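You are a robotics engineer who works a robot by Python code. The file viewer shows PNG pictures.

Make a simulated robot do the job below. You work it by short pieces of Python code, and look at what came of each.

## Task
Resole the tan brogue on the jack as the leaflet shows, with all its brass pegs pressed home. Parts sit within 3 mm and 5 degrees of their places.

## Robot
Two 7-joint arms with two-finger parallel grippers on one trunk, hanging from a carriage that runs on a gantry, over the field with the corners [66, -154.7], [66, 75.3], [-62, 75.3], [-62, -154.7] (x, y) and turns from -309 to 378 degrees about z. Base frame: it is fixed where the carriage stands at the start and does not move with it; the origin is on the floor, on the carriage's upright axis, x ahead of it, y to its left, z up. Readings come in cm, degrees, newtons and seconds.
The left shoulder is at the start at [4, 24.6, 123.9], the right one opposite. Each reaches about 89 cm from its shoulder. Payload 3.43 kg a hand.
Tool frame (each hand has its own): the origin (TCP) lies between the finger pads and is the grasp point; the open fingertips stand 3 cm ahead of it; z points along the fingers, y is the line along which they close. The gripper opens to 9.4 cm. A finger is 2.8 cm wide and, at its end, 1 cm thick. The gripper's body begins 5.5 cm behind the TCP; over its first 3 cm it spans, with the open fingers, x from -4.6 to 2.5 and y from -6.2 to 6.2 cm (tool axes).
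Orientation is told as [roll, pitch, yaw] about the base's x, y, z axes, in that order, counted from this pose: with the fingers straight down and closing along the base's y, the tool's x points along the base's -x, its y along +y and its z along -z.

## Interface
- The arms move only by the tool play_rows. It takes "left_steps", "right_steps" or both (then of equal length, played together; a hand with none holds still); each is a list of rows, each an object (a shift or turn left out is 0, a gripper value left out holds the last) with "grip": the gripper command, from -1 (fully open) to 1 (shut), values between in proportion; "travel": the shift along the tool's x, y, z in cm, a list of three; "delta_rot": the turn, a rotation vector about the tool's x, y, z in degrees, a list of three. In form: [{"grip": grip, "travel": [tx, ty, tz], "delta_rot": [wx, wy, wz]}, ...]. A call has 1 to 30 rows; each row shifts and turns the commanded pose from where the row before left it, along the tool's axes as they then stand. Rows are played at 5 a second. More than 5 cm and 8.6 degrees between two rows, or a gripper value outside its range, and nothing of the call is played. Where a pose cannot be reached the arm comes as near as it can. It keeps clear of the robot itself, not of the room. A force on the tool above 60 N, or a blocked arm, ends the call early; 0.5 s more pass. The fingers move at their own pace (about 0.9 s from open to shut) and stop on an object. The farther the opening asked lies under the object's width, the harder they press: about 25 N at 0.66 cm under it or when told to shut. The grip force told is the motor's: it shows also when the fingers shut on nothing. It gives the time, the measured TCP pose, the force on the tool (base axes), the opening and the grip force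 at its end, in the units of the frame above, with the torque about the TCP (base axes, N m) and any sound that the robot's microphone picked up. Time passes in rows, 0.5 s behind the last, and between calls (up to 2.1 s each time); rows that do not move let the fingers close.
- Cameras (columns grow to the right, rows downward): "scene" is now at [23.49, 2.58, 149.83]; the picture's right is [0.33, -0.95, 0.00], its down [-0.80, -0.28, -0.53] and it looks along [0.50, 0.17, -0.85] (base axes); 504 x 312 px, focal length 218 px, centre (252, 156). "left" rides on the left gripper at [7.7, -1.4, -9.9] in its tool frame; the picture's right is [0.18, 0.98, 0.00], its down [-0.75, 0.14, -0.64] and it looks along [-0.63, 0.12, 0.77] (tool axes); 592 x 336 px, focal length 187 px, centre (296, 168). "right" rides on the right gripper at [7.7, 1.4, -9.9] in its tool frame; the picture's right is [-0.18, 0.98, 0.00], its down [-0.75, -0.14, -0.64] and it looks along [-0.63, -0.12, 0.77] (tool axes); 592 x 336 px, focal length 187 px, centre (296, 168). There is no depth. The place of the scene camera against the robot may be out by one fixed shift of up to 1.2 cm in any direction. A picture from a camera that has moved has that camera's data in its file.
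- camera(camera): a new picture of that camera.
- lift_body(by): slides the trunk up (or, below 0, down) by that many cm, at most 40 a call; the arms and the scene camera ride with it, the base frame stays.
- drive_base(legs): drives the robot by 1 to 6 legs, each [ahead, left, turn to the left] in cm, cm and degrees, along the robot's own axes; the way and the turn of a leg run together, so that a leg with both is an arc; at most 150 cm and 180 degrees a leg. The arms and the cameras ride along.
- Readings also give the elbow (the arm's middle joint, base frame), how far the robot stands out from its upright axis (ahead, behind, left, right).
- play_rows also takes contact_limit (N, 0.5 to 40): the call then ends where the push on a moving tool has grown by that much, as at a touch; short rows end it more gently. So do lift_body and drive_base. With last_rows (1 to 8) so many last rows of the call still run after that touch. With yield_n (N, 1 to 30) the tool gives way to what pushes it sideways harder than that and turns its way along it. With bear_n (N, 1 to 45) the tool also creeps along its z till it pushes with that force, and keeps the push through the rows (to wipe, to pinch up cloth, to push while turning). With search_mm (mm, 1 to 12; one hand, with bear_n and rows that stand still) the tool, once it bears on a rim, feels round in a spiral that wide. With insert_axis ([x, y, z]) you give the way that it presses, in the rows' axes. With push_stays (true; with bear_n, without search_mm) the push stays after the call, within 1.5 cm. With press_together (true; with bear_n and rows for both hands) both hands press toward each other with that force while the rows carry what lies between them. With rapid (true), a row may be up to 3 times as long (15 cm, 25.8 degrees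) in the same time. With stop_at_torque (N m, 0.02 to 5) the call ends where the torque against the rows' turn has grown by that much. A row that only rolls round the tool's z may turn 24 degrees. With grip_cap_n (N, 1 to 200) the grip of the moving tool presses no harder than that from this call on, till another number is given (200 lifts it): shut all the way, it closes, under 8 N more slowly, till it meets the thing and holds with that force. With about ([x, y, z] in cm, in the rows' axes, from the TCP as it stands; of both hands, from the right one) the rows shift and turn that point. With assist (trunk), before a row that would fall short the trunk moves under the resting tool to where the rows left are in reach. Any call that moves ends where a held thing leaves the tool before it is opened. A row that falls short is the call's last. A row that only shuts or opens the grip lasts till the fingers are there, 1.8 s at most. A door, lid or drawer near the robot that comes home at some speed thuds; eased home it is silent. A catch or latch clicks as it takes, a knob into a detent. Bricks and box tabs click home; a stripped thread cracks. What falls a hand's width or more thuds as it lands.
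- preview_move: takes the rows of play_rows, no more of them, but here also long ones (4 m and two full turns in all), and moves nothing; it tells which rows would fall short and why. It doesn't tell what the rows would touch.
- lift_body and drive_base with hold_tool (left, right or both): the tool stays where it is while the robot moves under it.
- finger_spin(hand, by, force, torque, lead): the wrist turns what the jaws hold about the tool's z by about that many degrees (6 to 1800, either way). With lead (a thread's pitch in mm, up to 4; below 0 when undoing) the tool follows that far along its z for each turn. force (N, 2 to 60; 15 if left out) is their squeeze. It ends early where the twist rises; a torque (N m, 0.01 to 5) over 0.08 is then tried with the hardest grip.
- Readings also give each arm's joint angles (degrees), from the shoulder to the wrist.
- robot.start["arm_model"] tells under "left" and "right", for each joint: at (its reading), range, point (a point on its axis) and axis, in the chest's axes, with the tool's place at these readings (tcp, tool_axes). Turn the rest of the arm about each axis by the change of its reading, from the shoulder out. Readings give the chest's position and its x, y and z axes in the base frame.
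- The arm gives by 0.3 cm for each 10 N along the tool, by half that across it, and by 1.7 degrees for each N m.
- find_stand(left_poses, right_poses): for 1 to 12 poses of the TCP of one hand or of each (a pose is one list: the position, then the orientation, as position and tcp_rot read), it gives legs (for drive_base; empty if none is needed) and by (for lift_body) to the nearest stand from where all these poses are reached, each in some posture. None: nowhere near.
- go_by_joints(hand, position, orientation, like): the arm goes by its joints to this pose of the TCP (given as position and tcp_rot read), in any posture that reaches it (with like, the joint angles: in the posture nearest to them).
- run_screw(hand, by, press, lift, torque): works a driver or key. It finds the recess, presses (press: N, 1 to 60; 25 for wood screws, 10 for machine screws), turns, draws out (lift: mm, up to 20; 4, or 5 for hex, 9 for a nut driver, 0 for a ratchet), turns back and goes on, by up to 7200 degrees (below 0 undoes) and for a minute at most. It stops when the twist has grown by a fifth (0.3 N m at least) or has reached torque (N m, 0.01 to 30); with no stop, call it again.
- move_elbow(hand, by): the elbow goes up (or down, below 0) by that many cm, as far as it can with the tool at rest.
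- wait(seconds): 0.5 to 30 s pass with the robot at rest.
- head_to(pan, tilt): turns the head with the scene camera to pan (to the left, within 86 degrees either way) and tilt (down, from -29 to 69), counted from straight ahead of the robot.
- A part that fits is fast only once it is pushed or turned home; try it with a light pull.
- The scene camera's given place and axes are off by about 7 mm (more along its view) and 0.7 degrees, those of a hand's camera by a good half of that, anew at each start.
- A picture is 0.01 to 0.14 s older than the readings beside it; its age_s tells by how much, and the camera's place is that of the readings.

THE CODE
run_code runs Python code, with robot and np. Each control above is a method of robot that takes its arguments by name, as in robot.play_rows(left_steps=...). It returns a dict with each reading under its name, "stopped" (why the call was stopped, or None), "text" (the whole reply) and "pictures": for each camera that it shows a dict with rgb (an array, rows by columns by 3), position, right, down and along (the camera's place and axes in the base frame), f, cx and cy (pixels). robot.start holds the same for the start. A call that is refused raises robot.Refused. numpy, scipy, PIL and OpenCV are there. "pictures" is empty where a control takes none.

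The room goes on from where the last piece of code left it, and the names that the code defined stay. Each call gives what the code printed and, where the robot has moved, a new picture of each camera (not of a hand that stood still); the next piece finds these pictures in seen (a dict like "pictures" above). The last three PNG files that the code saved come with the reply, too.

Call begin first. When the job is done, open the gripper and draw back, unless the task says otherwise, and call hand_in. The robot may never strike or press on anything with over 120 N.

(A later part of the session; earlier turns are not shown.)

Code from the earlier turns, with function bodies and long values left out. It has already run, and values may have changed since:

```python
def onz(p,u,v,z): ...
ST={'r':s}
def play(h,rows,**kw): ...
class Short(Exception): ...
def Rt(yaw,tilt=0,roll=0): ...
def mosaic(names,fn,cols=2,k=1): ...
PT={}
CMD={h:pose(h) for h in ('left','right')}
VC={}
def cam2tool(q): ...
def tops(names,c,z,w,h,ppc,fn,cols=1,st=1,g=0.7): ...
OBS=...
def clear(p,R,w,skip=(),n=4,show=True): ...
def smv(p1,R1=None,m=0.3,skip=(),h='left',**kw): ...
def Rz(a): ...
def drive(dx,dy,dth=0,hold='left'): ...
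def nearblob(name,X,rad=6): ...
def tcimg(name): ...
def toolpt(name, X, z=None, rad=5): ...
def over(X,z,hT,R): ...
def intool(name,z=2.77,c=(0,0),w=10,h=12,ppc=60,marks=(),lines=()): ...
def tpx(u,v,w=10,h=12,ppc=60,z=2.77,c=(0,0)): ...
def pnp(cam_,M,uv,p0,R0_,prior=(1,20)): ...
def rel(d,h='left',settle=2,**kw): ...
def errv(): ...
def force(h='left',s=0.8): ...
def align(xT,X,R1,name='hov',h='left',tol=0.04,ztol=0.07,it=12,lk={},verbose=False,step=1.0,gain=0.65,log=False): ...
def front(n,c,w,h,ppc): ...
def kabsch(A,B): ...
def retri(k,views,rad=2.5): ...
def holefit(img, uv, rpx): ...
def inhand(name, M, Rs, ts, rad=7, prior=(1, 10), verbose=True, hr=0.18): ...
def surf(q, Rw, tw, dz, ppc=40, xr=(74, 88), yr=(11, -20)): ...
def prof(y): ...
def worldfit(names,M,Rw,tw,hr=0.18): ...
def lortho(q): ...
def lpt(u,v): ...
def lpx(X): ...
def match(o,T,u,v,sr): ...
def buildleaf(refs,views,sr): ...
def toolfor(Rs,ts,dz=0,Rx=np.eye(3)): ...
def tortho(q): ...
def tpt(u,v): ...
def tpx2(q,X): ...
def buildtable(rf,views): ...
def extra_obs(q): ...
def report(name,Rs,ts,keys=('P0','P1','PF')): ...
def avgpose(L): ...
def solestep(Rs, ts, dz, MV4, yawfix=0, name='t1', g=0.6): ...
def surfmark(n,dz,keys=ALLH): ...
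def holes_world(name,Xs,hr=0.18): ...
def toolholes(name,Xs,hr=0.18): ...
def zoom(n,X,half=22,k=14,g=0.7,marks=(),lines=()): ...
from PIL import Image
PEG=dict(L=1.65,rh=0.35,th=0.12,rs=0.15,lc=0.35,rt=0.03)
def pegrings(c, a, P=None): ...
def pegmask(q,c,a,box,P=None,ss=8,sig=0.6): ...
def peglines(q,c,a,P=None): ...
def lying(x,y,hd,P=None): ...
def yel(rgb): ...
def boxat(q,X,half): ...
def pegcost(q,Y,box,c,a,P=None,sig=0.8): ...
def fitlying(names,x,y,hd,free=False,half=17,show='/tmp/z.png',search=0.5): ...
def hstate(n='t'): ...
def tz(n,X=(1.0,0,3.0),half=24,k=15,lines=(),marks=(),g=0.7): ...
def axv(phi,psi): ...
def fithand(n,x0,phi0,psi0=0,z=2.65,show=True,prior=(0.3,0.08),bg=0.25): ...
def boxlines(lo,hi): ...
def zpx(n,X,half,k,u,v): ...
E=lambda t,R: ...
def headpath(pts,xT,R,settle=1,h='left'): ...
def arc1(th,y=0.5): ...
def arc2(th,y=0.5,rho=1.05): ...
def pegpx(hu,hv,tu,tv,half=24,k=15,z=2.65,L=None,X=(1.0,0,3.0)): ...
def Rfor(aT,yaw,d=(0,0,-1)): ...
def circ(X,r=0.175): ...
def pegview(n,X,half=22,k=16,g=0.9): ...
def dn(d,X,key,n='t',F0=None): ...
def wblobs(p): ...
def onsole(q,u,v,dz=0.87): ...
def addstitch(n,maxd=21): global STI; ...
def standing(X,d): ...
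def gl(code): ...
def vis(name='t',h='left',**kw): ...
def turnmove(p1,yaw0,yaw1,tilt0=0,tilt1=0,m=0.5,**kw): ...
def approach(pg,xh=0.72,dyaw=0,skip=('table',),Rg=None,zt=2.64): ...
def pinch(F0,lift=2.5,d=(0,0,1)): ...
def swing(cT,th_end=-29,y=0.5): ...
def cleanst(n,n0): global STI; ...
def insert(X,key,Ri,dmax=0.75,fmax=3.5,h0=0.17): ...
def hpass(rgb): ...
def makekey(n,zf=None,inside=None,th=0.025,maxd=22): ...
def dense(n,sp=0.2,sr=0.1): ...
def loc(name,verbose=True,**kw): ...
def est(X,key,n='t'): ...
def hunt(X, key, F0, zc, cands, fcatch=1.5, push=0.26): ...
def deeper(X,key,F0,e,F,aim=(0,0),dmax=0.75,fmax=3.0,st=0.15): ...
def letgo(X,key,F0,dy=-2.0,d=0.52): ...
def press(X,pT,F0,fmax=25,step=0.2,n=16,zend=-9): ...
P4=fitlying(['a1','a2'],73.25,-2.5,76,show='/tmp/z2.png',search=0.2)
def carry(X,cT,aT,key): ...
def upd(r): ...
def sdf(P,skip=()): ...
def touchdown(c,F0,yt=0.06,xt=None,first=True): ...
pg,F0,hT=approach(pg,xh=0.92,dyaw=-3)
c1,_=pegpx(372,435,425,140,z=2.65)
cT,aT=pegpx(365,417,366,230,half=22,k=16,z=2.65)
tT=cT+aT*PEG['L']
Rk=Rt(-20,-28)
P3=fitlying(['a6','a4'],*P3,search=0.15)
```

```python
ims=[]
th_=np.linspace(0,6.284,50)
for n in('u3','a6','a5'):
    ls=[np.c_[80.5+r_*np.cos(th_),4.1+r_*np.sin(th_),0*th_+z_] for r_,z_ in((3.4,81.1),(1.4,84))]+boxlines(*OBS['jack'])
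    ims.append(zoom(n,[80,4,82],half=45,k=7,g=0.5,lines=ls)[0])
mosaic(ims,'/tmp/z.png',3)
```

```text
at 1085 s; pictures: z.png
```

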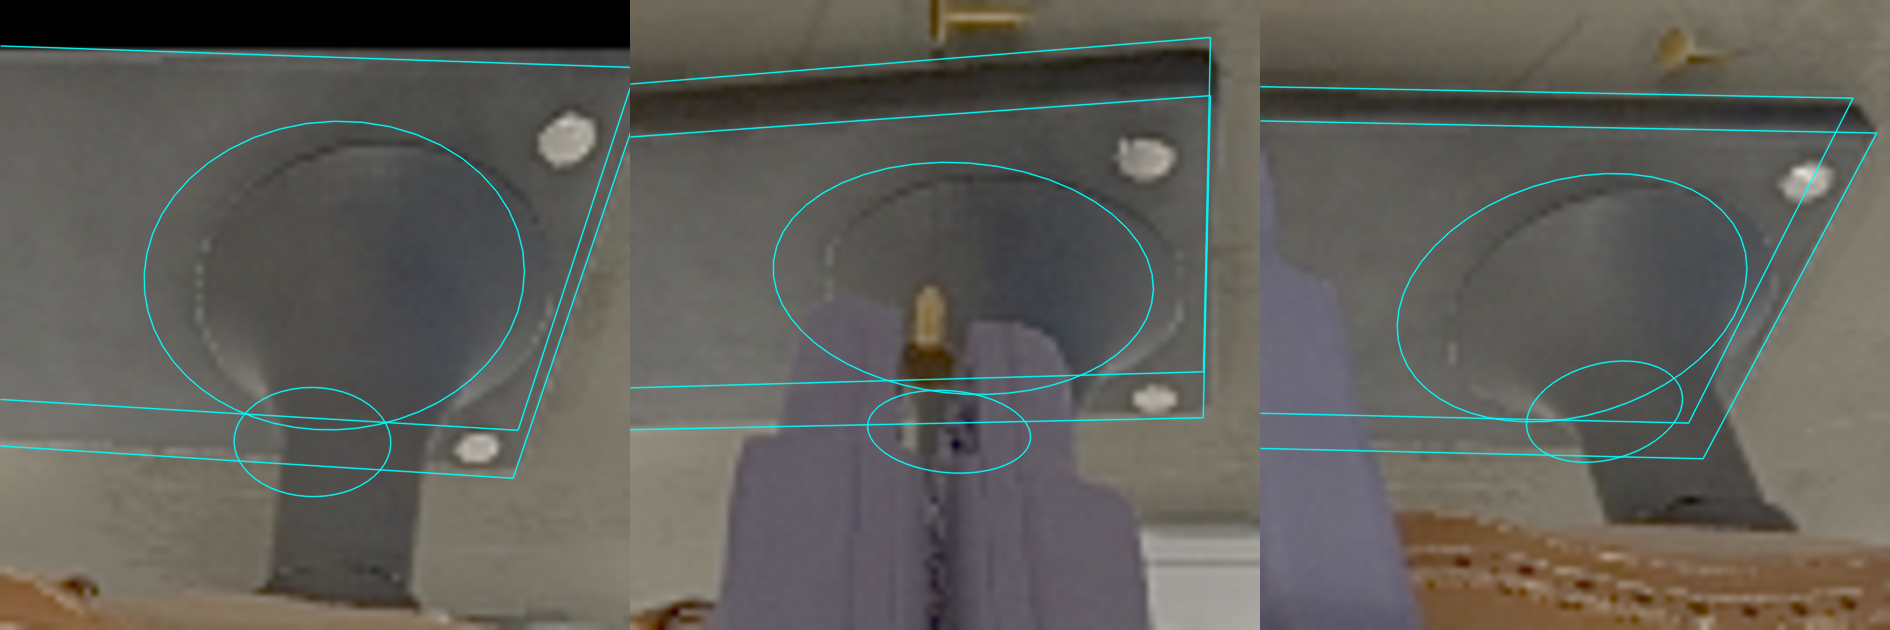

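```python
OBS['postfoot']=((78.0,2.3,80),(83.1,7.4,82.3));OBS['post']=((79.0,3.3,80),(82.1,6.4,90));OBS['jack']=((76.2,-8.3,80),(85,8.5,81.1))
Rk=Rt(-15,-28);X=np.array([75.75,5.35,80.0]);c,a_=lying(*P3)
smv(X+[-1.2,0,3.2]-Rk@tT,Rk,step=1.5,settle=2);vis('t')
smv(X+[-0.15,0,1.2]-Rk@tT,Rk,step=1.0,m=0.2,settle=2)
t,R=align(tT,X+[0,0,0.65],Rk,tol=0.07,log=True,it=6);print(VC['hov']['n'])
F0=force()
def rakeview(n,c,a):
    t,R=cam2tool(VC[n]);return zoom(n,t+R@tT,half=26,k=14,g=0.55,lines=peglines(VC[n],c,a)+peglines(VC[n],t+R@cT,R@aT))[0]
mosaic([zoom('hov',t+R@tT,half=26,k=14,g=0.55)[0],rakeview('hov',c,a_)],'/tmp/z.png',2)
```

```text
align 3 err [0.018, 0.007, -0.074] rot [ 0.03 -0.27 -0.  ] F [-0.2, -0.6, 0.3] [[0.06, 0.12, 0.1], [0.14, 0.06, 0.1], [0.02, 0.01, -0.07]]
(0, 11, 0)
at 1090 s; pictures: scene, left, z.png
```

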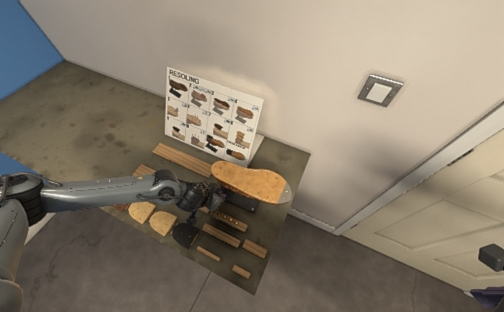

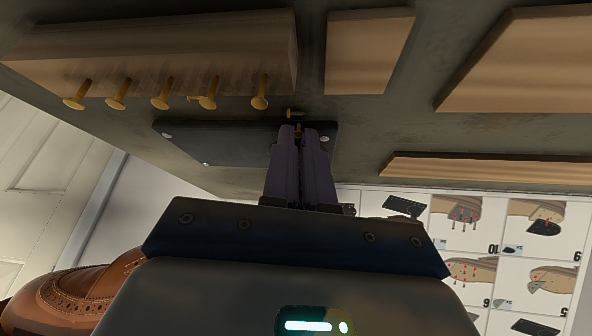

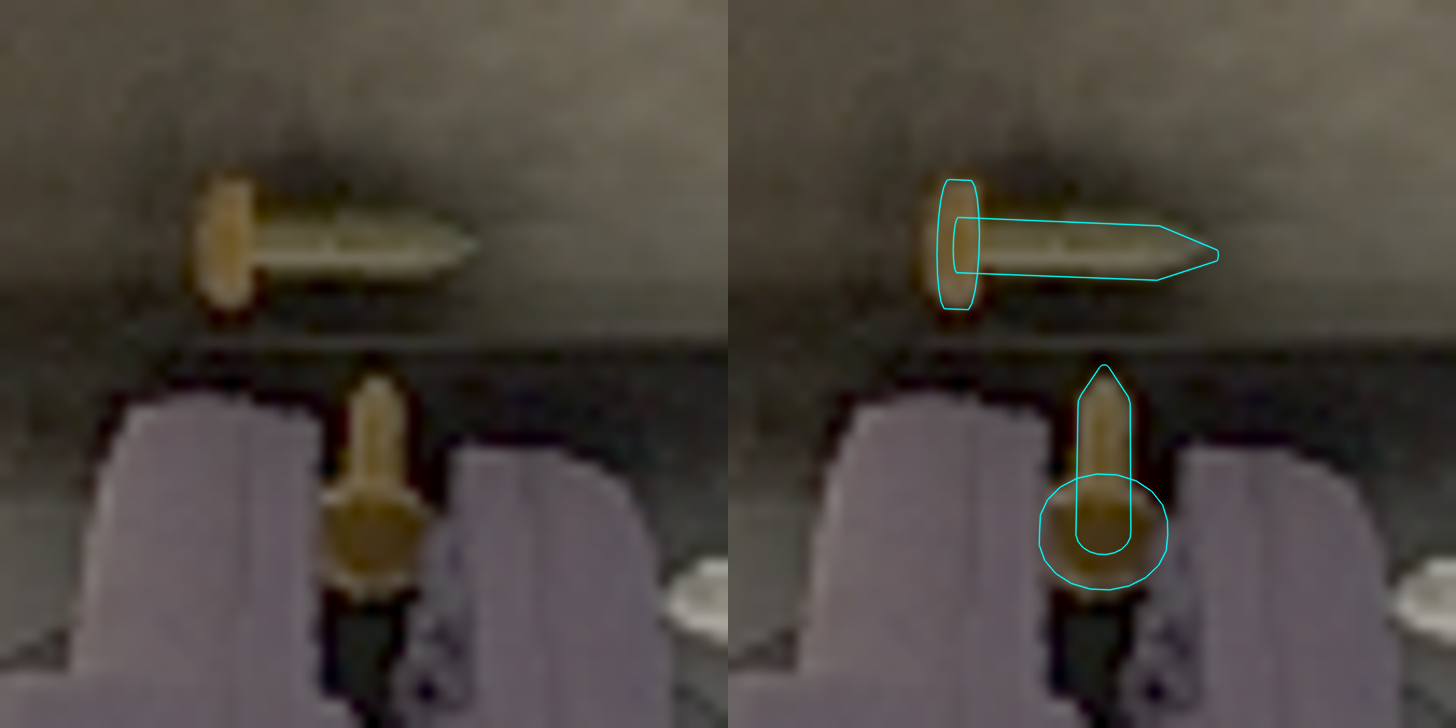

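```python
def tipto(Xg,n=1,name='t'):
    t,R=vis(name,sync=False);r=rel(np.array(Xg)-(t+R@tT),n=n);t,R=vis(name,sync=False);F=force(s=0.5)-F0;print('point',(t+R@tT).round(2),'F',F,'w',r['left_grip_width'],VC[name]['n'],r['stopped'] or '');return t+R@tT,F
ims=[]
p_,F=tipto([75.72,5.35,80.2]);p_,F=tipto([75.6,5.35,80.07]);t,R=cam2tool(VC['t']);ims.append(zoom('t',t+R@tT,half=26,k=14,g=0.55)[0])
if np.linalg.norm(F)<2:
    p_,F=tipto([74.65,5.35,80.09],n=10);t,R=cam2tool(VC['t']);ims.append(zoom('t',t+R@tT,half=26,k=14,g=0.55)[0])
mosaic(ims,'/tmp/z.png',2)
```

```text
point [75.68  5.34 80.18] F [ 0.03 -0.53 -0.08] w 0.62 (0, 11, 0) 
point [75.61  5.43 80.05] F [ 0.24 -0.29 -0.06] w 0.62 (0, 9, 0) 
point [74.56  5.26 80.23] F [-0.32 -0.01 -0.13] w 0.62 (0, 9, 0)
at 1095 s; pictures: scene, left, z.png
```

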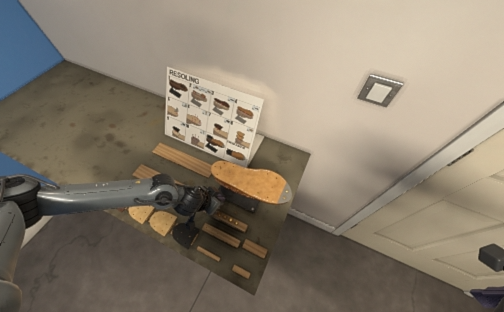

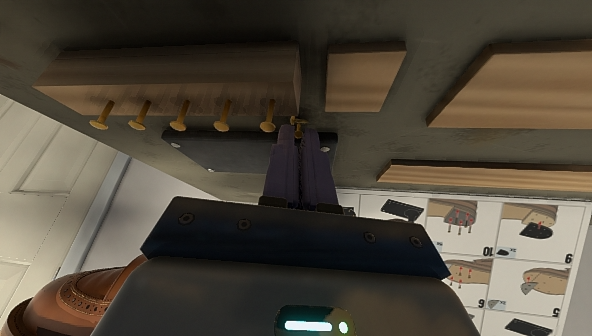

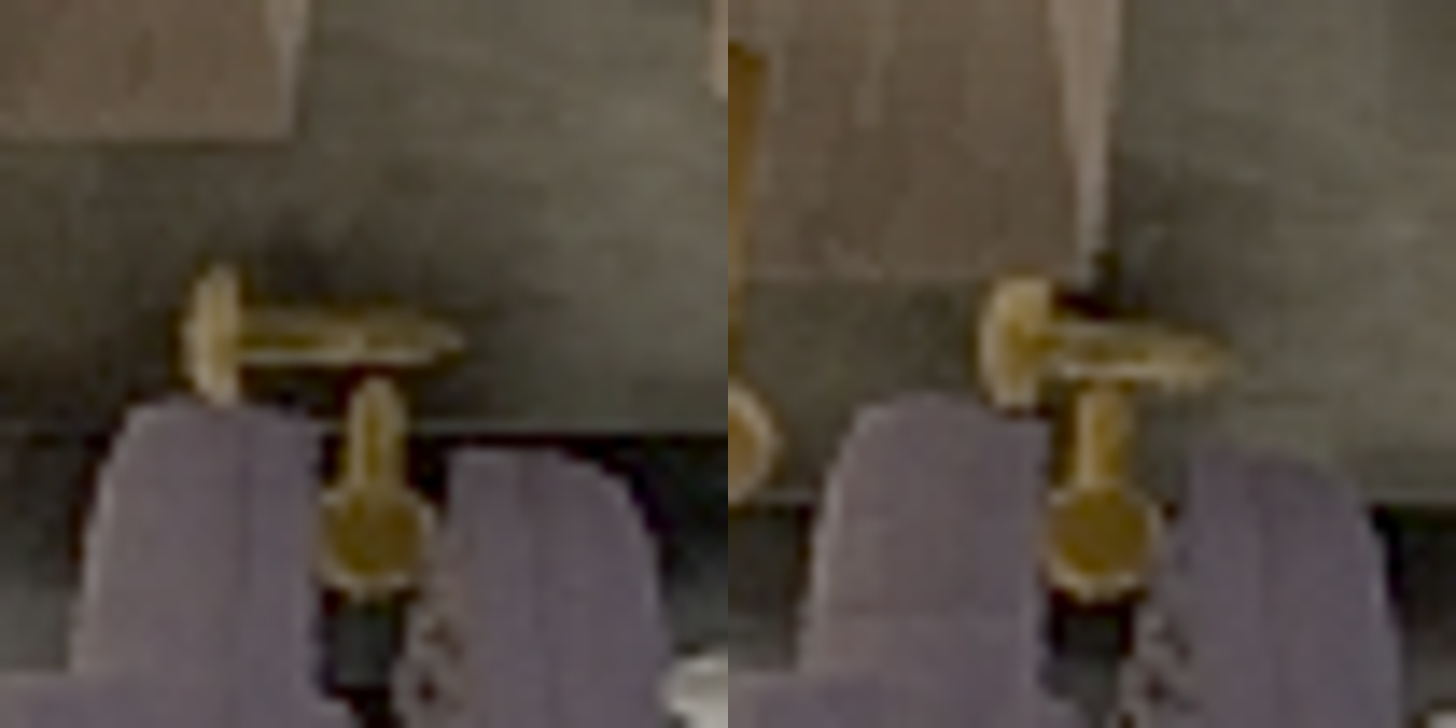

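```python
def lyingpx(n,Xc,half,k,hu,hv,tu,tv):
    h_=onz(*zpx(n,Xc,half,k,hu,hv),80.355);t_=onz(*zpx(n,Xc,half,k,tu,tv),80.06);d=t_-h_
    print('head',h_,'tip',t_,'len %.2f'%np.linalg.norm(d));return h_[0],h_[1],np.degrees(np.arctan2(d[1],d[0]))
t,R=cam2tool(VC['t']);P3=lyingpx('t',t+R@tT,26,14,290,342,512,368);print(P3)
Rk=Rt(-18,-22)
p_=t+R@tT
for X_ in ([74.5,5.4,80.08],[73.7,5.45,80.08],[72.6,5.3,80.08]): print(clear(np.array(X_)-Rk@tT,Rk,0.65,skip=('table',),show=False)[:2])
smv(p_+[0.15,0.1,0.1]-Rk@tT,Rk,m=0.15,rstep=3,settle=2);vis('t')
ims=[]
p_,F=tipto([74.6,5.42,80.08]);p_,F=tipto([73.85,5.45,80.06],n=8);t,R=cam2tool(VC['t']);ims.append(zoom('t',t+R@tT,half=26,k=14,g=0.55)[0])
mosaic(ims,'/tmp/z.png',1)
```

```text
head [74.14  4.82 80.36] tip [74.77  6.03 80.06] len 1.40
(np.float64(74.13750601264626), np.float64(4.818136428435988), np.float64(62.64355433699331))
[(0.69, 'fingers', 'jack'), (0.85, 'body', 'shoe')]
[(1.01, 'fingers', 'jack'), (1.03, 'fingers', 'toe')]
[(0.3, 'fingers', 'lrack'), (0.31, 'fingers', 'lpegs')]
point [74.51  5.55 80.1 ] F [-0.37 -0.15 -0.08] w 0.62 (0, 14, 0) 
point [73.91  5.23 79.95] F [-0.43 -0.07 -0.4 ] w 0.62 (0, 14, 0)
at 1100 s; pictures: scene, left, z.png
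```

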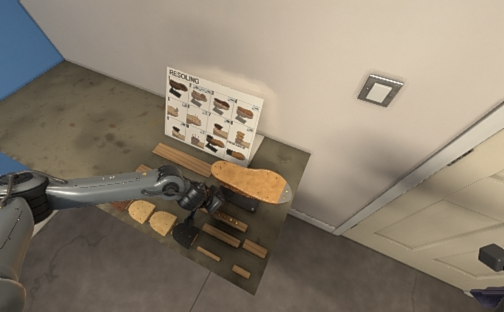

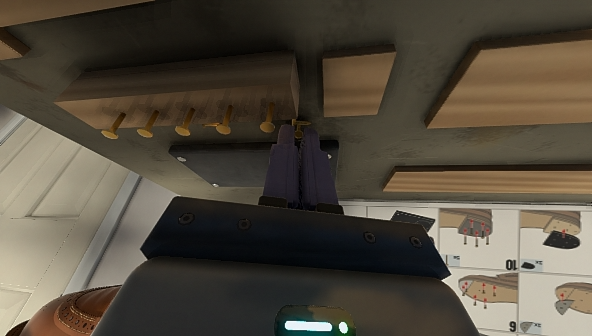

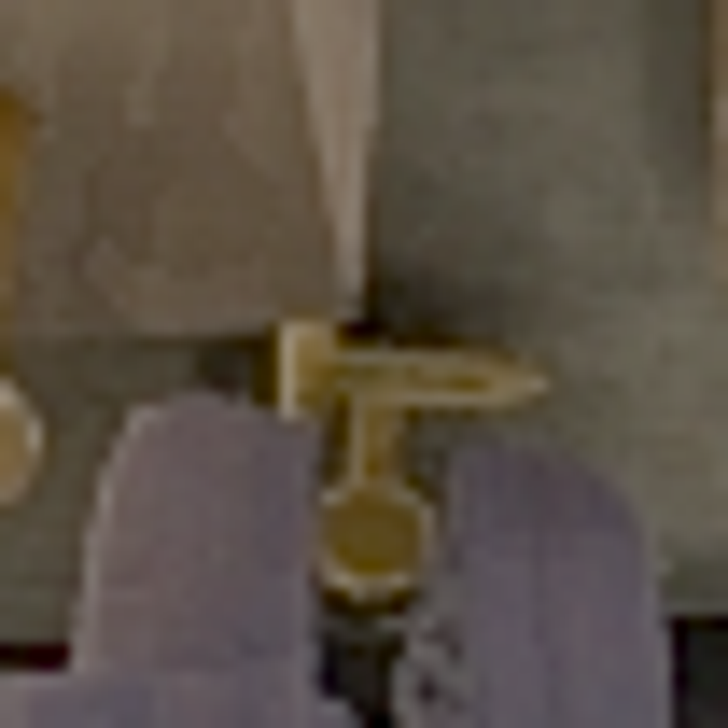

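```python
t,R=cam2tool(VC['t']);P3=lyingpx('t',t+R@tT,26,14,305,368,554,385);print(P3)
def rakearc(P,a0,a1,rho=1.05,z=80.04,n=8):
    t,R=vis('t',sync=False);CMD['left']=(t+R@tT-CMD['left'][1]@tT,CMD['left'][1])
    pts=[[P[0]+rho*np.cos(np.radians(x)),P[1]+rho*np.sin(np.radians(x)),z] for x in np.linspace(a0,a1,n)]
    for X_ in (pts[0],pts[-1]):
        cl=clear(np.array(X_)-CMD['left'][1]@tT,CMD['left'][1],0.65,skip=('table',),show=False)[0]
        if cl[0]<0.15: raise Short(str(cl))
    r=headpath(pts,tT,CMD['left'][1],settle=2);t,R=vis('t',sync=False);print('point',(t+R@tT).round(2),'F',force(s=0.5)-F0,'w',r['left_grip_width'])
    return zoom('t',t+R@tT,half=26,k=14,g=0.55)[0]
hd=np.radians(P3[2]);nrm=np.array([np.sin(hd),-np.cos(hd)]);ax_=np.array([np.cos(hd),np.sin(hd)])
st_=np.array(P3[:2])+1.0*ax_+0.45*nrm
tipto([*(np.array(P3[:2])+0.55*ax_+0.5*nrm),80.06],n=2);tipto([*st_,80.04],n=2)
im=rakearc(P3,P3[2]-20,P3[2]+40)
mosaic([im],'/tmp/z.png',1)
```

```text
head [73.43  4.91 80.36] tip [73.99  6.26 80.06] len 1.49
(np.float64(73.42948409251042), np.float64(4.9099252953968335), np.float64(67.38005765210768))
point [74.12  5.24 80.06] F [ 0.01 -0.46  0.07] w 0.62 (0, 14, 0) 
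point [74.17  5.63 80.15] F [ 0.2  -0.31  0.09] w 0.62 (0, 14, 0) 
point [73.05  5.97 80.17] F [ 0.05 -0.61 -0.13] w 0.62
at 1106 s; pictures: scene, left, z.png
```

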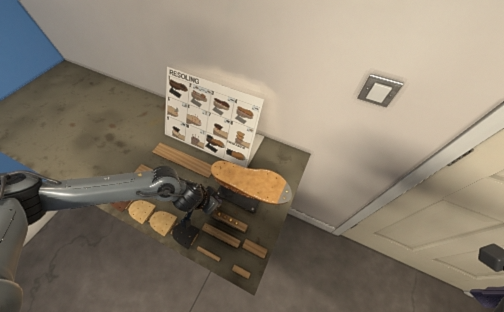

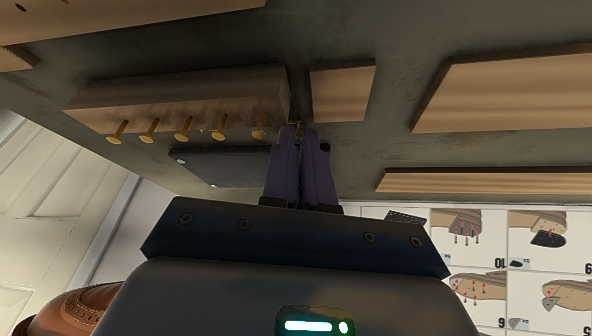

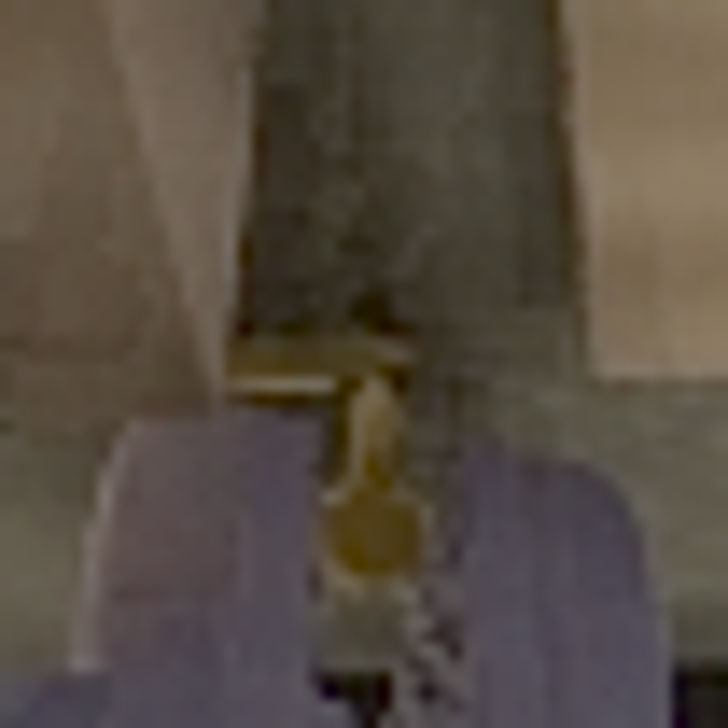

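```python
rel([0.3,0,1.5],n=2)
Rl=Rt(-15,-8)
smv(np.array([72.0,5,87])-Rl@tT,Rl,step=1.5,settle=3);vis('a7',verbose=True)
tops(['a7'],[73,2],80.25,14,8,90,'/tmp/z1.png')
P3=fitlying(['a7'],72.7,4.8,82,search=0.5)
```

```text
a7 n (1, 7, 0) med 0.04 ex [-0.02 -0.02 -0.03  0.04  0.03 -0.07] tool [72.53  4.89 91.28] [ -0.13  -7.88 -15.19]
peg head [72.822, 4.777, 80.355] hd 82.8 [] cost 0.264
at 1108 s; pictures: scene, left, z1.png, z.png
```

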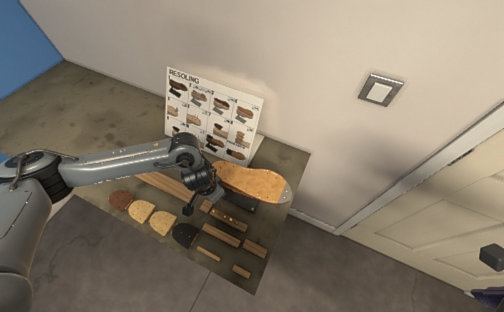

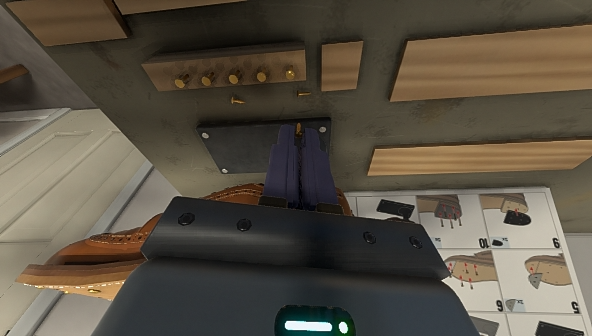

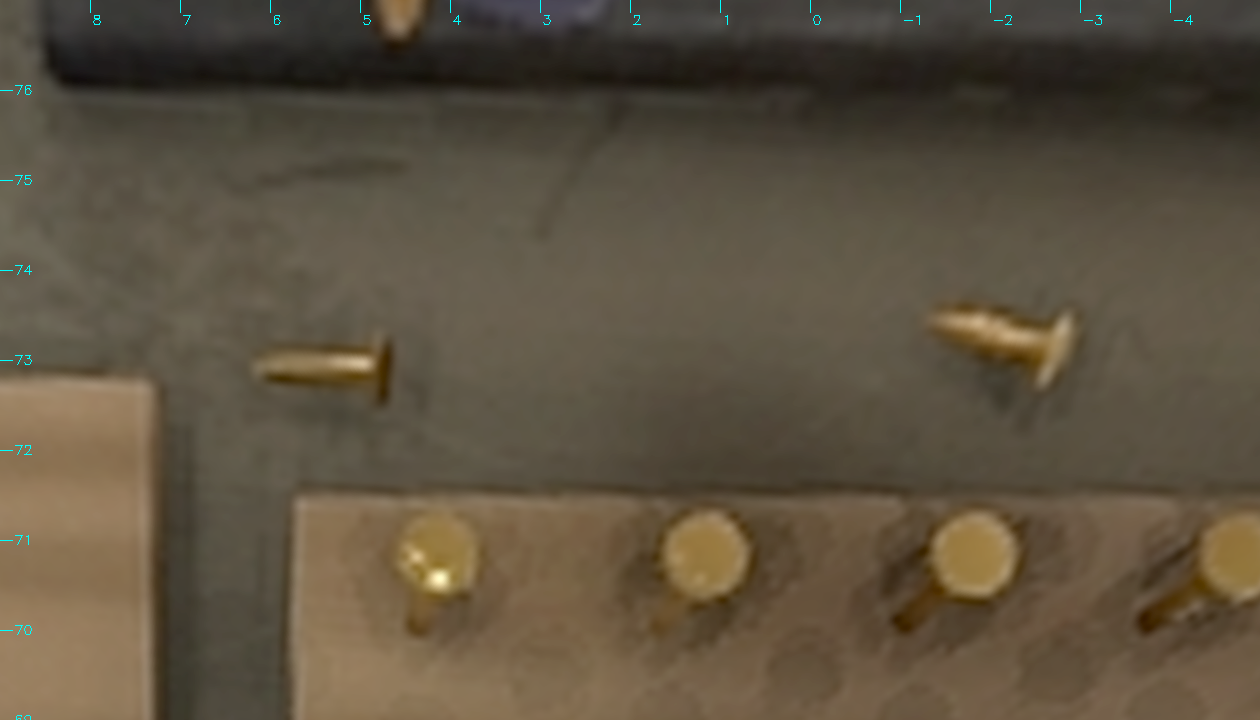

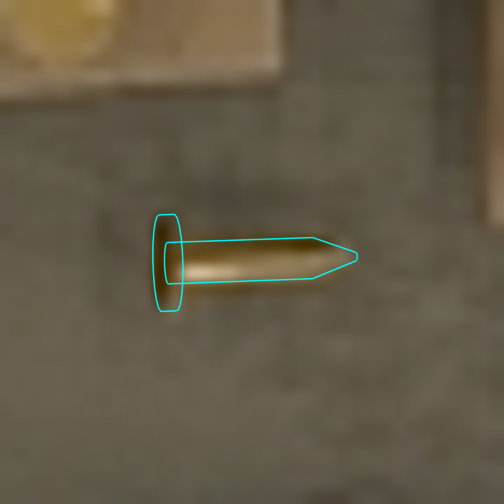

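```python
P3=(72.85,4.77,85.);P4=fitlying(['a7','a4'],*P4,search=0.15,show=None)
Rk=Rt(-15,-18)
for x in (108,60,10): print(clear(np.array([P3[0]+1.3*np.cos(np.radians(x)),P3[1]+1.3*np.sin(np.radians(x)),80.0])-Rk@tT,Rk,0.65,skip=('table',),show=False)[:2])
st_=np.array([P3[0]+1.3*np.cos(np.radians(108)),P3[1]+1.3*np.sin(np.radians(108)),80.0])
smv(st_+[0,0,2.5]-Rk@tT,Rk,step=1.5,settle=2);vis('t')
smv(st_+[0,0,0.7]-Rk@tT,Rk,step=1.0,m=0.2,settle=2)
F0=force();tipto(st_+[0,0,0.3]);tipto(st_)
t,R=cam2tool(VC['t']);im0=zoom('t',t+R@tT,half=26,k=14,g=0.55)[0]
im=rakearc(P3,105,45,rho=1.3,z=80.0,n=9)
mosaic([im0,im],'/tmp/z.png',2)
```

```text
peg head [73.026, -2.612, 80.355] hd 67.2 [] cost 0.284
[(0.2, 'fingers', 'toe'), (0.38, 'fingers', 'lrack')]
[(0.72, 'fingers', 'toe'), (0.84, 'fingers', 'jack')]
[(0.48, 'body', 'shoe'), (0.65, 'fingers', 'jack')]
point [72.46  6.02 80.25] F [-0.05  0.01  0.15] w 0.62 (0, 3, 0) 
point [72.49  6.05 79.94] F [0.33 0.38 0.38] w 0.62 (0, 3, 0) 
point [73.87  5.55 79.98] F [0.48 0.27 0.45] w 0.62
at 1116 s; pictures: scene, left, z.png
```

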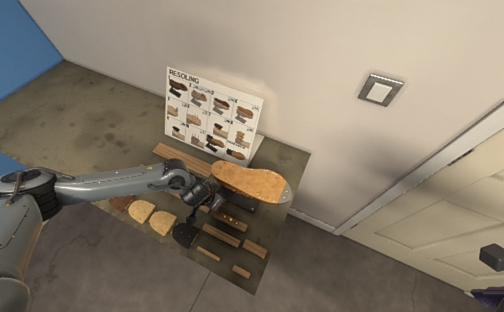

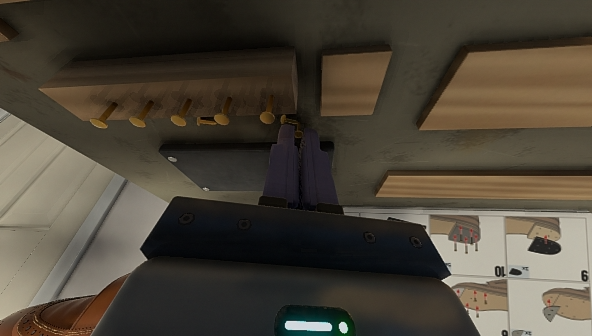

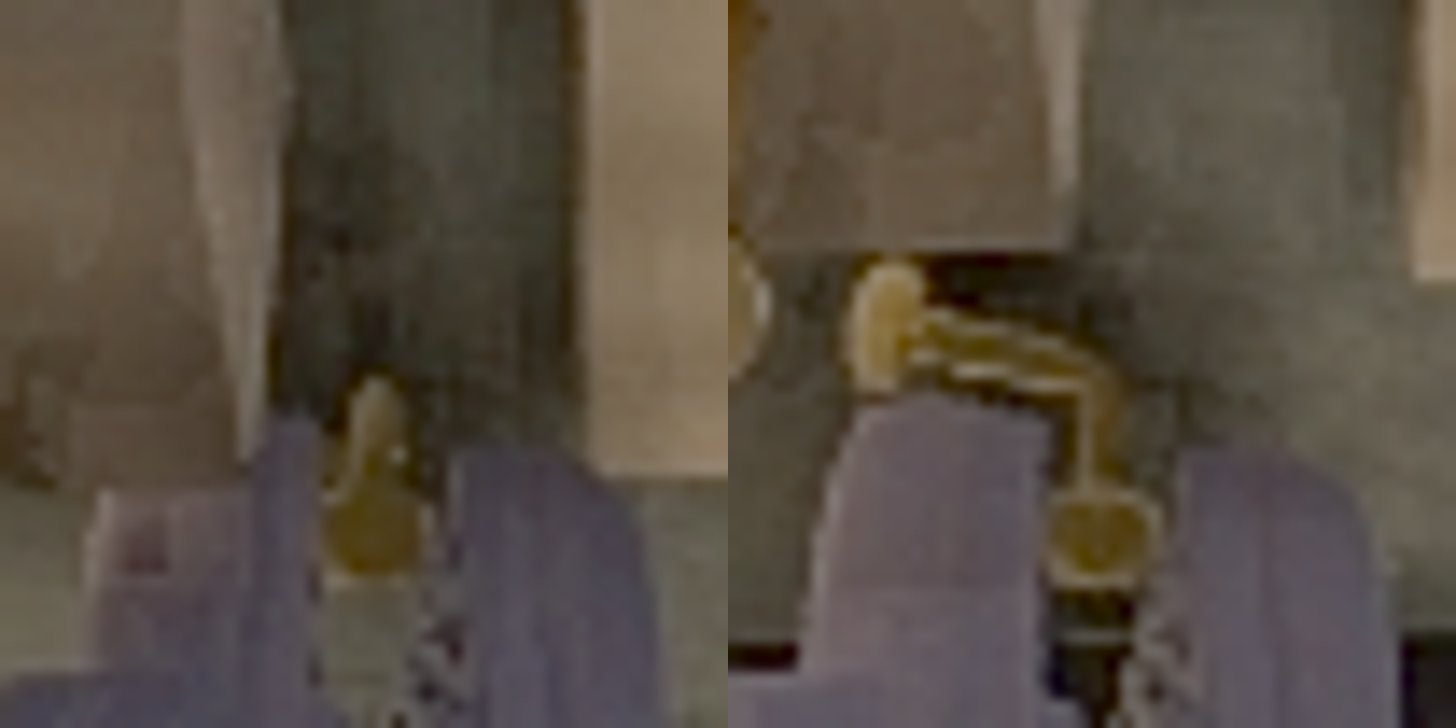

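```python
t,R=cam2tool(VC['t']);P3=lyingpx('t',t+R@tT,26,14,890-728,325,1115-728,380);print(P3)
```

```text
head [73.13  4.44 80.36] tip [73.88  5.62 80.06] len 1.43
(np.float64(73.13395554879558), np.float64(4.436265979202051), np.float64(57.63836360330559))
at 1116 s; pictures: none, as the robot has not moved
```

```python
def tipstroke(P,dang,rho=1.1,back=0.6,z=80.0):
    sg=np.sign(dang);hd=np.radians(P[2]);ax_=np.array([np.cos(hd),np.sin(hd)]);nl=np.array([-ax_[1],ax_[0]])
    st=np.array(P[:2])+rho*ax_-sg*0.42*nl
    t,R=vis('t',sync=False);p=t+R@tT
    tipto([p[0],p[1],80.55]);tipto([*st,80.55],n=2);tipto([*st,z])
    C=np.array(P[:2])-back*ax_;a0=P[2]-sg*np.degrees(0.42/(rho+back));a1=P[2]+dang-sg*np.degrees(0.22/(rho+back))
    return rakearc((C[0],C[1]),a0,a1,rho=rho+back,z=z,n=10)
im=tipstroke(P3,-42)
mosaic([im],'/tmp/z.png',1)
```

```text
point [73.82  5.52 80.54] F [-0.13 -0.18  0.54] w 0.62 (0, 8, 0) 
point [73.31  5.56 80.6 ] F [ 0.18 -0.19  0.48] w 0.62 (0, 7, 0) 
point [73.34  5.55 79.95] F [-0.08  0.07  0.14] w 0.62 (0, 7, 0) 
Traceback (most recent call last):
  File "code188", line 9, in <module>
    im=tipstroke(P3,-42)
  File "code188", line 8, in tipstroke
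    return rakearc((C[0],C[1]),a0,a1,rho=rho+back,z=z,n=10)
  File "code184", line 8, in rakearc
    if cl[0]<0.15: raise Short(str(cl))
                   ^^^^^^^^^^^^^^^^^^^^
Short: (0.14, 'body', 'shoe')
at 1120 s; pictures: scene, left
```

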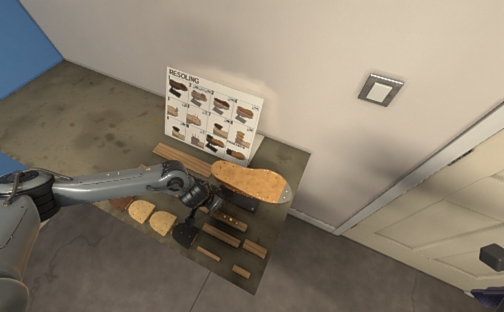

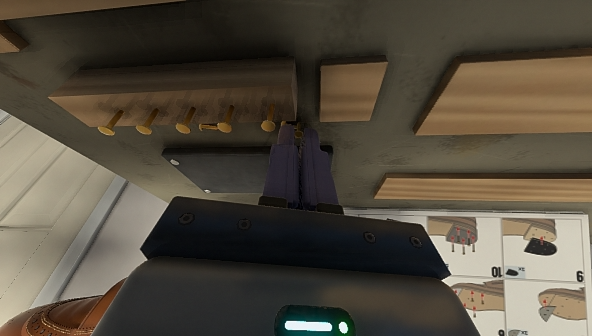

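```python
t,R=vis('t');p_=t+R@tT;Rk=Rt(-15,-23)
smv(p_+[0,0,0.5]-Rk@tT,Rk,m=0.15,rstep=3,settle=2)
im=tipstroke(P3,-42)
mosaic([im],'/tmp/z.png',1)
```

```text
point [73.28  5.64 80.53] F [0.06 0.41 0.06] w 0.62 (0, 4, 0) 
point [73.44  5.49 80.64] F [0.14 0.45 1.11] w 0.62 (0, 5, 0) 
point [73.36  5.56 80.03] F [0.11 0.45 0.26] w 0.62 (0, 4, 0) 
point [74.46  4.73 79.8 ] F [0.05 0.2  0.74] w 0.62
at 1128 s; pictures: scene, left, z.png
```

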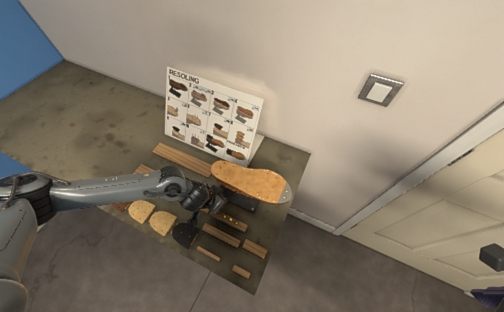

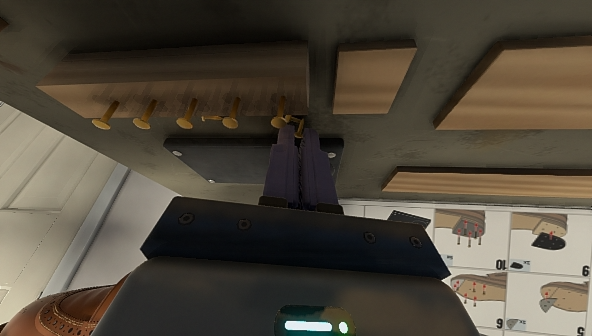

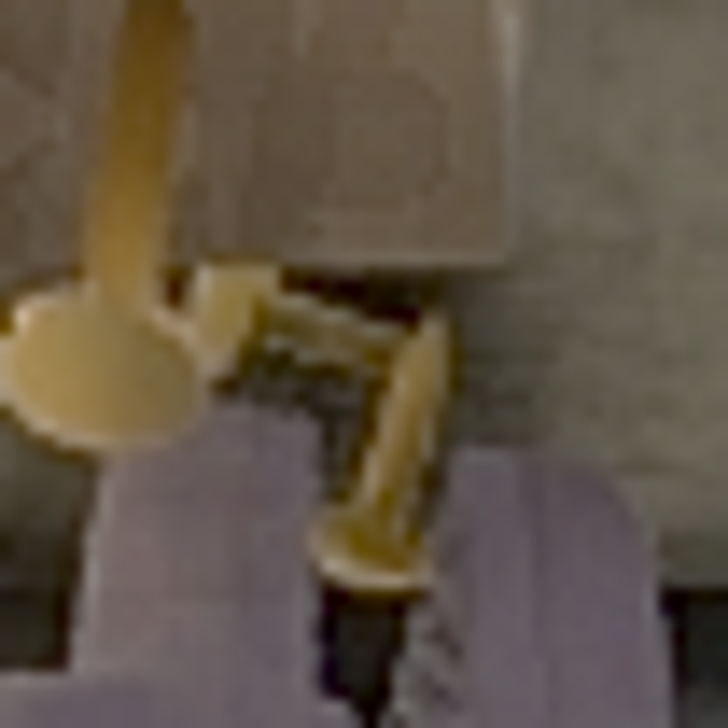

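```python
rel([0,0,1.5],n=2)
smv(np.array([72.0,4,87])-Rl@tT,Rl,step=1.5,settle=3);vis('a7',verbose=True)
P3=fitlying(['a7'],73.5,3.9,50,search=0.5,show=None)
mosaic([tz('a7',half=22,k=16,g=0.6),zoom('a7',lying(*P3)[0],half=22,k=16,lines=peglines(VC['a7'],*lying(*P3)))[0]],'/tmp/z.png',2);print(ST['r']['left_grip_width'],ST['r']['left_grasp_force'])
```

```text
Traceback (most recent call last):
  File "code190", line 3, in <module>
    smv(np.array([72.0,4,87])-Rl@tT,Rl,step=1.5,settle=3);vis('a7',verbose=True)
    ~~~^^^^^^^^^^^^^^^^^^^^^^^^^^^^^^^^^^^^^^^^^^^^^^^^^^
  File "code38", line 27, in smv
    R1=CMD[h][1] if R1 is None else R1;safe(p1,R1,None,m,skip,h);kw.setdefault('quiet',True);return mv(h,p1,R1,**kw)
                                       ~~~~^^^^^^^^^^^^^^^^^^^^^
  File "code38", line 24, in safe
    if c[0][0]<m: raise Short(str(c))
                  ^^^^^^^^^^^^^^^^^^^
Short: [(0.16, 'body', 'shoe'), (1.89, 'fingers', 'postfoot'), (2.09, 'fingers', 'jack'), (2.09, 'fingers', 'shoe')]
at 1129 s; pictures: scene, left
```

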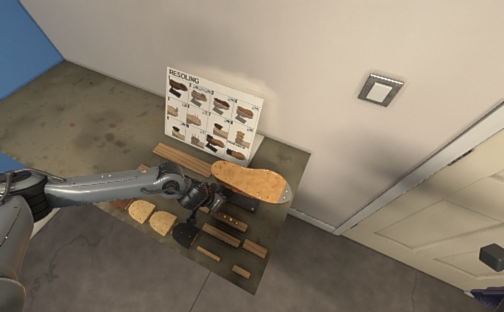

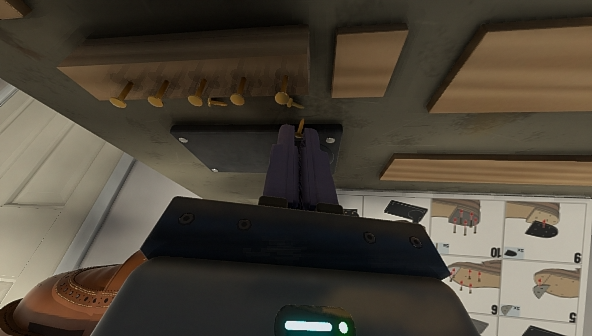

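```python
smv(CMD['left'][0]+[-1.8,0,2.5],step=1.5)
smv(np.array([71.8,4,87])-Rl@tT,Rl,step=1.5,settle=3);vis('a7',verbose=True)
P3=fitlying(['a7'],73.5,3.9,50,search=0.5,show=None)
mosaic([tz('a7',half=22,k=16,g=0.6),zoom('a7',lying(*P3)[0],half=22,k=16,lines=peglines(VC['a7'],*lying(*P3)))[0]],'/tmp/z.png',2);print(ST['r']['left_grip_width'],ST['r']['left_grasp_force'])
```

```text
a7 n (0, 13, 0) med 0.04 ex [ 0.    0.01  0.01  0.03 -0.    0.01] tool [72.4   3.9  91.15] [ -0.01  -8.1  -15.09]
peg head [73.325, 4.038, 80.355] hd 50.5 [] cost 0.173
0.62 5.9
at 1131 s; pictures: scene, left, z.png
```

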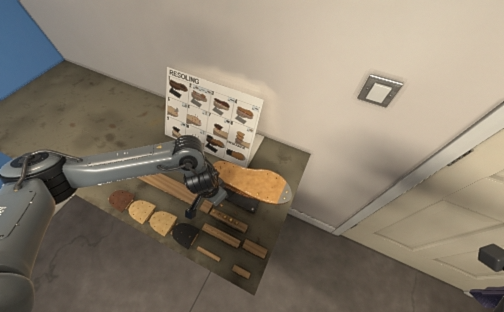

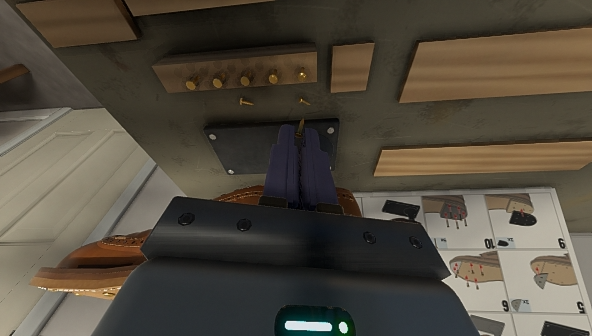

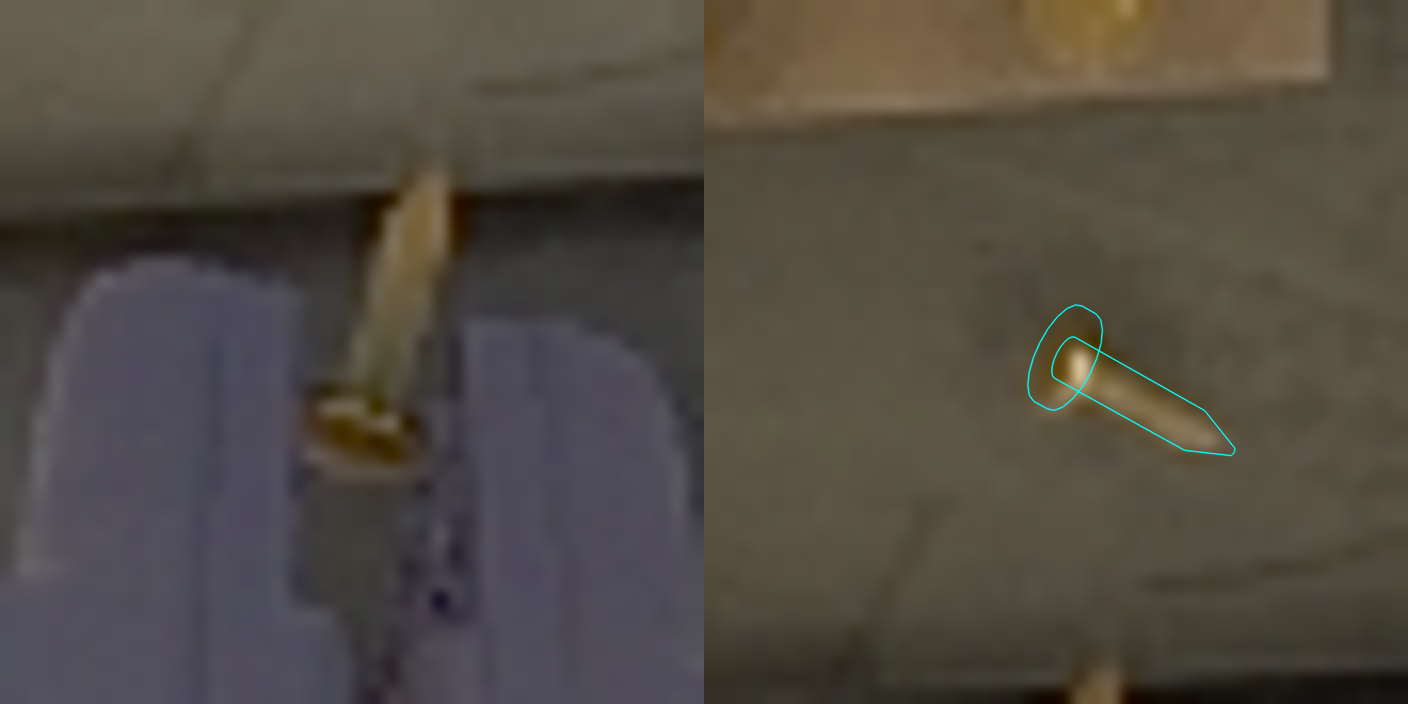

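```python
c1,a1_=pegpx(367,432,440,160,half=22,k=16,z=2.65)
def swing2(cT,th_end=-27,y=0.5):
    Rv=Rt(0,-35)
    smv(np.array([59.3,y,83.3])-Rv@cT,Rv,step=2,rstep=6);vis('t')
    align(cT,[58.2,y,81.9],Rv,tol=0.08,it=4);ims=[];F0=force(s=0.5)
    def step(pts):
        r=headpath(pts,cT,Rv,settle=2);t,R=vis('t',sync=False);H_=t+R@cT;CMD['left']=(H_-Rv@cT,Rv)
        d=H_[[0,2]]-[57.2,80.8];th=np.degrees(np.arctan2(d[0],d[1])-np.arcsin(.15/np.linalg.norm(d)))
        F=force(s=0.5)-F0;print('head',H_,'theta %.1f'%th,'w',r['left_grip_width'],'F',F);ims.append(tz('t',half=24,k=11,g=0.55,lines=E(t,R)))
        if r['stopped'] or r['left_grip_width']<0.5 or np.linalg.norm(F)>4: mosaic(ims,'/tmp/z.png',3);raise Short('swing trouble')
        return th
    step([[57.9,y,81.88],[57.65,y,81.87]])
    th=step([arc2(x,y) for x in (5,0,-5,-10,-15,-20)])
    for i in range(3):
        if th<th_end+4: break
        th=step([arc2((th+th_end)/2,y),arc2(th_end,y)])
    rel([0.6,0,0.6],n=2);rel([0.5,0,1.0],n=2);mosaic(ims,'/tmp/z1.png',3)
    return th
smv([63,2,92],Rt(-5,-20),step=2.5)
th=swing2(c1)
smv(np.array([59.5,-3,87])-Rt(-15,-15)@c1,Rt(-15,-15),step=2,rstep=6,settle=2);vis('ih')
mosaic([tz('ih',half=22,k=16,g=0.6)],'/tmp/z.png',1);print(ST['r']['left_grasp_force'])
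```

```text
head [0.848, 0.074, 2.65] phi 53.9 psi 8.0 tip [1.723, 0.282, 3.85]
align 2 err [-0.008, -0.047, 0.031] rot [-0.07  0.19 -0.01] F [0.7, -0.2, -0.5] 
head [57.67  0.4  81.93] theta 15.6 w 0.62 F [-0.36 -0.07  0.04]
head [57.02  0.41 81.85] theta -17.8 w 0.65 F [0.11 0.15 0.58]
head [56.83  0.59 81.7 ] theta -31.5 w 0.65 F [0.43 0.07 0.73]
6.3
at 1144 s; pictures: scene, left, z1.png, z.png
```

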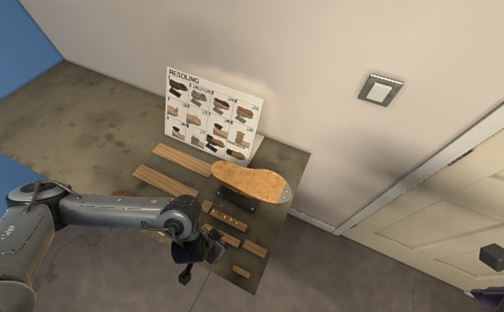

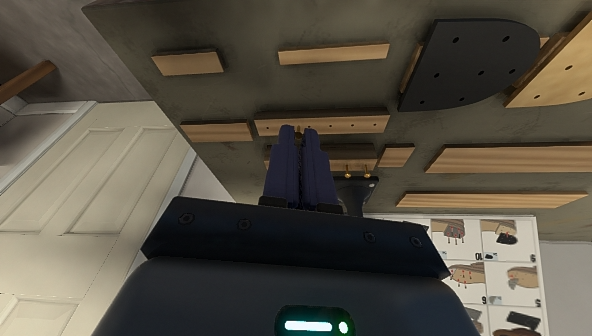

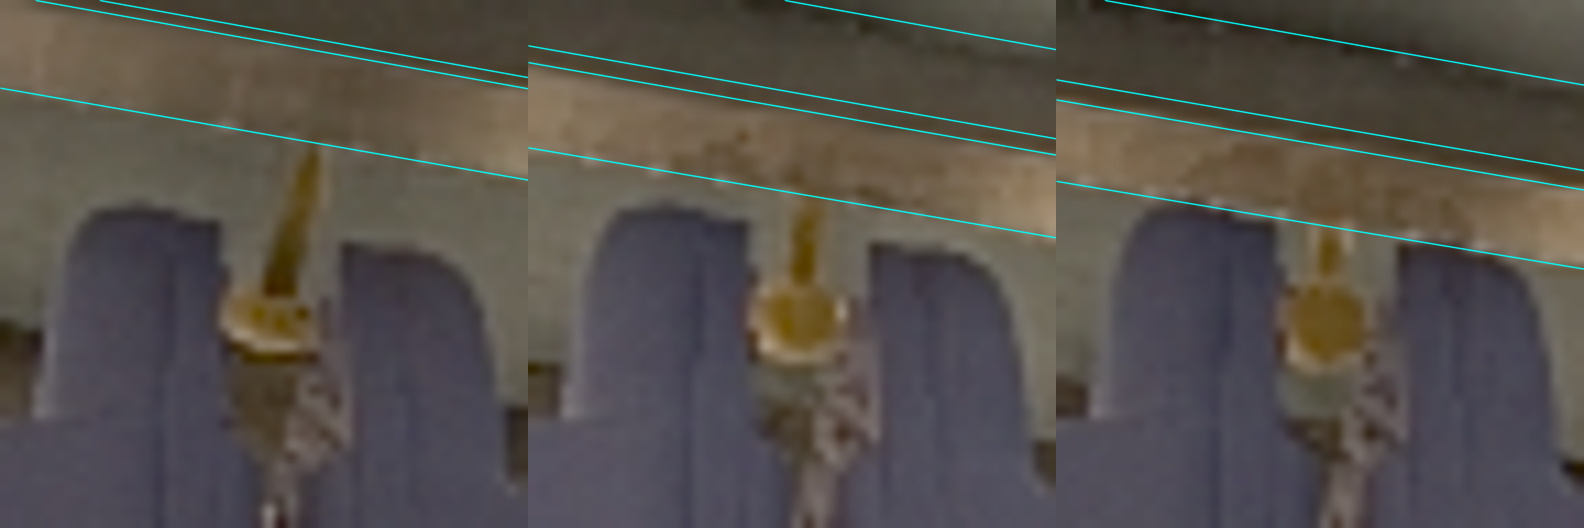

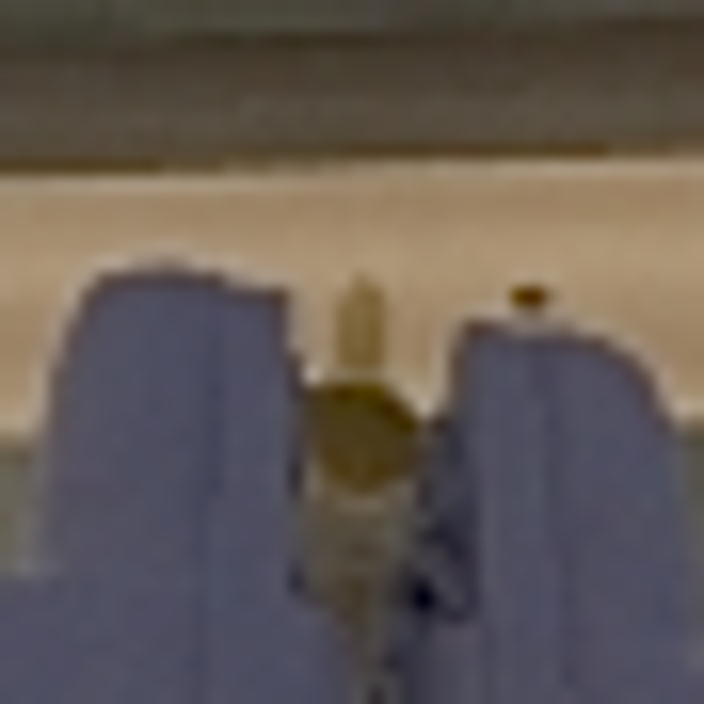

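```python
cT,aT=pegpx(363,433,365,264,half=22,k=16,z=2.56);tT=cT+aT*PEG['L']
r=play('left',[{'travel':[0,0,0]}]*3,grip_cap_n=10);print(r['left_grip_width'],r['left_grasp_force'])
X=PT['oS0'].copy()
carry(X,cT,aT,'oS0')
```

```text
head [0.89, 0.045, 2.56] phi 85.5 psi 0.1 tip [1.008, 0.047, 4.055]
0.61 9.5
t1 n (2, 5, 37) med 0.15 ex [-0.04 -0.14 -0.08  0.04 -0.02 -0.04] tool [ 84.51  -9.46 104.89] [ -0.33  -4.48 -89.9 ]
align 1 err [-0.07, 0.008, 0.014] rot [0.05 0.34 0.04] F [-0.5, -0.7, 0.1] [[-0.07, 0.01, 0.01]]
(2, 5, 32) 0.61
at 1152 s; pictures: scene, left, z.png
```

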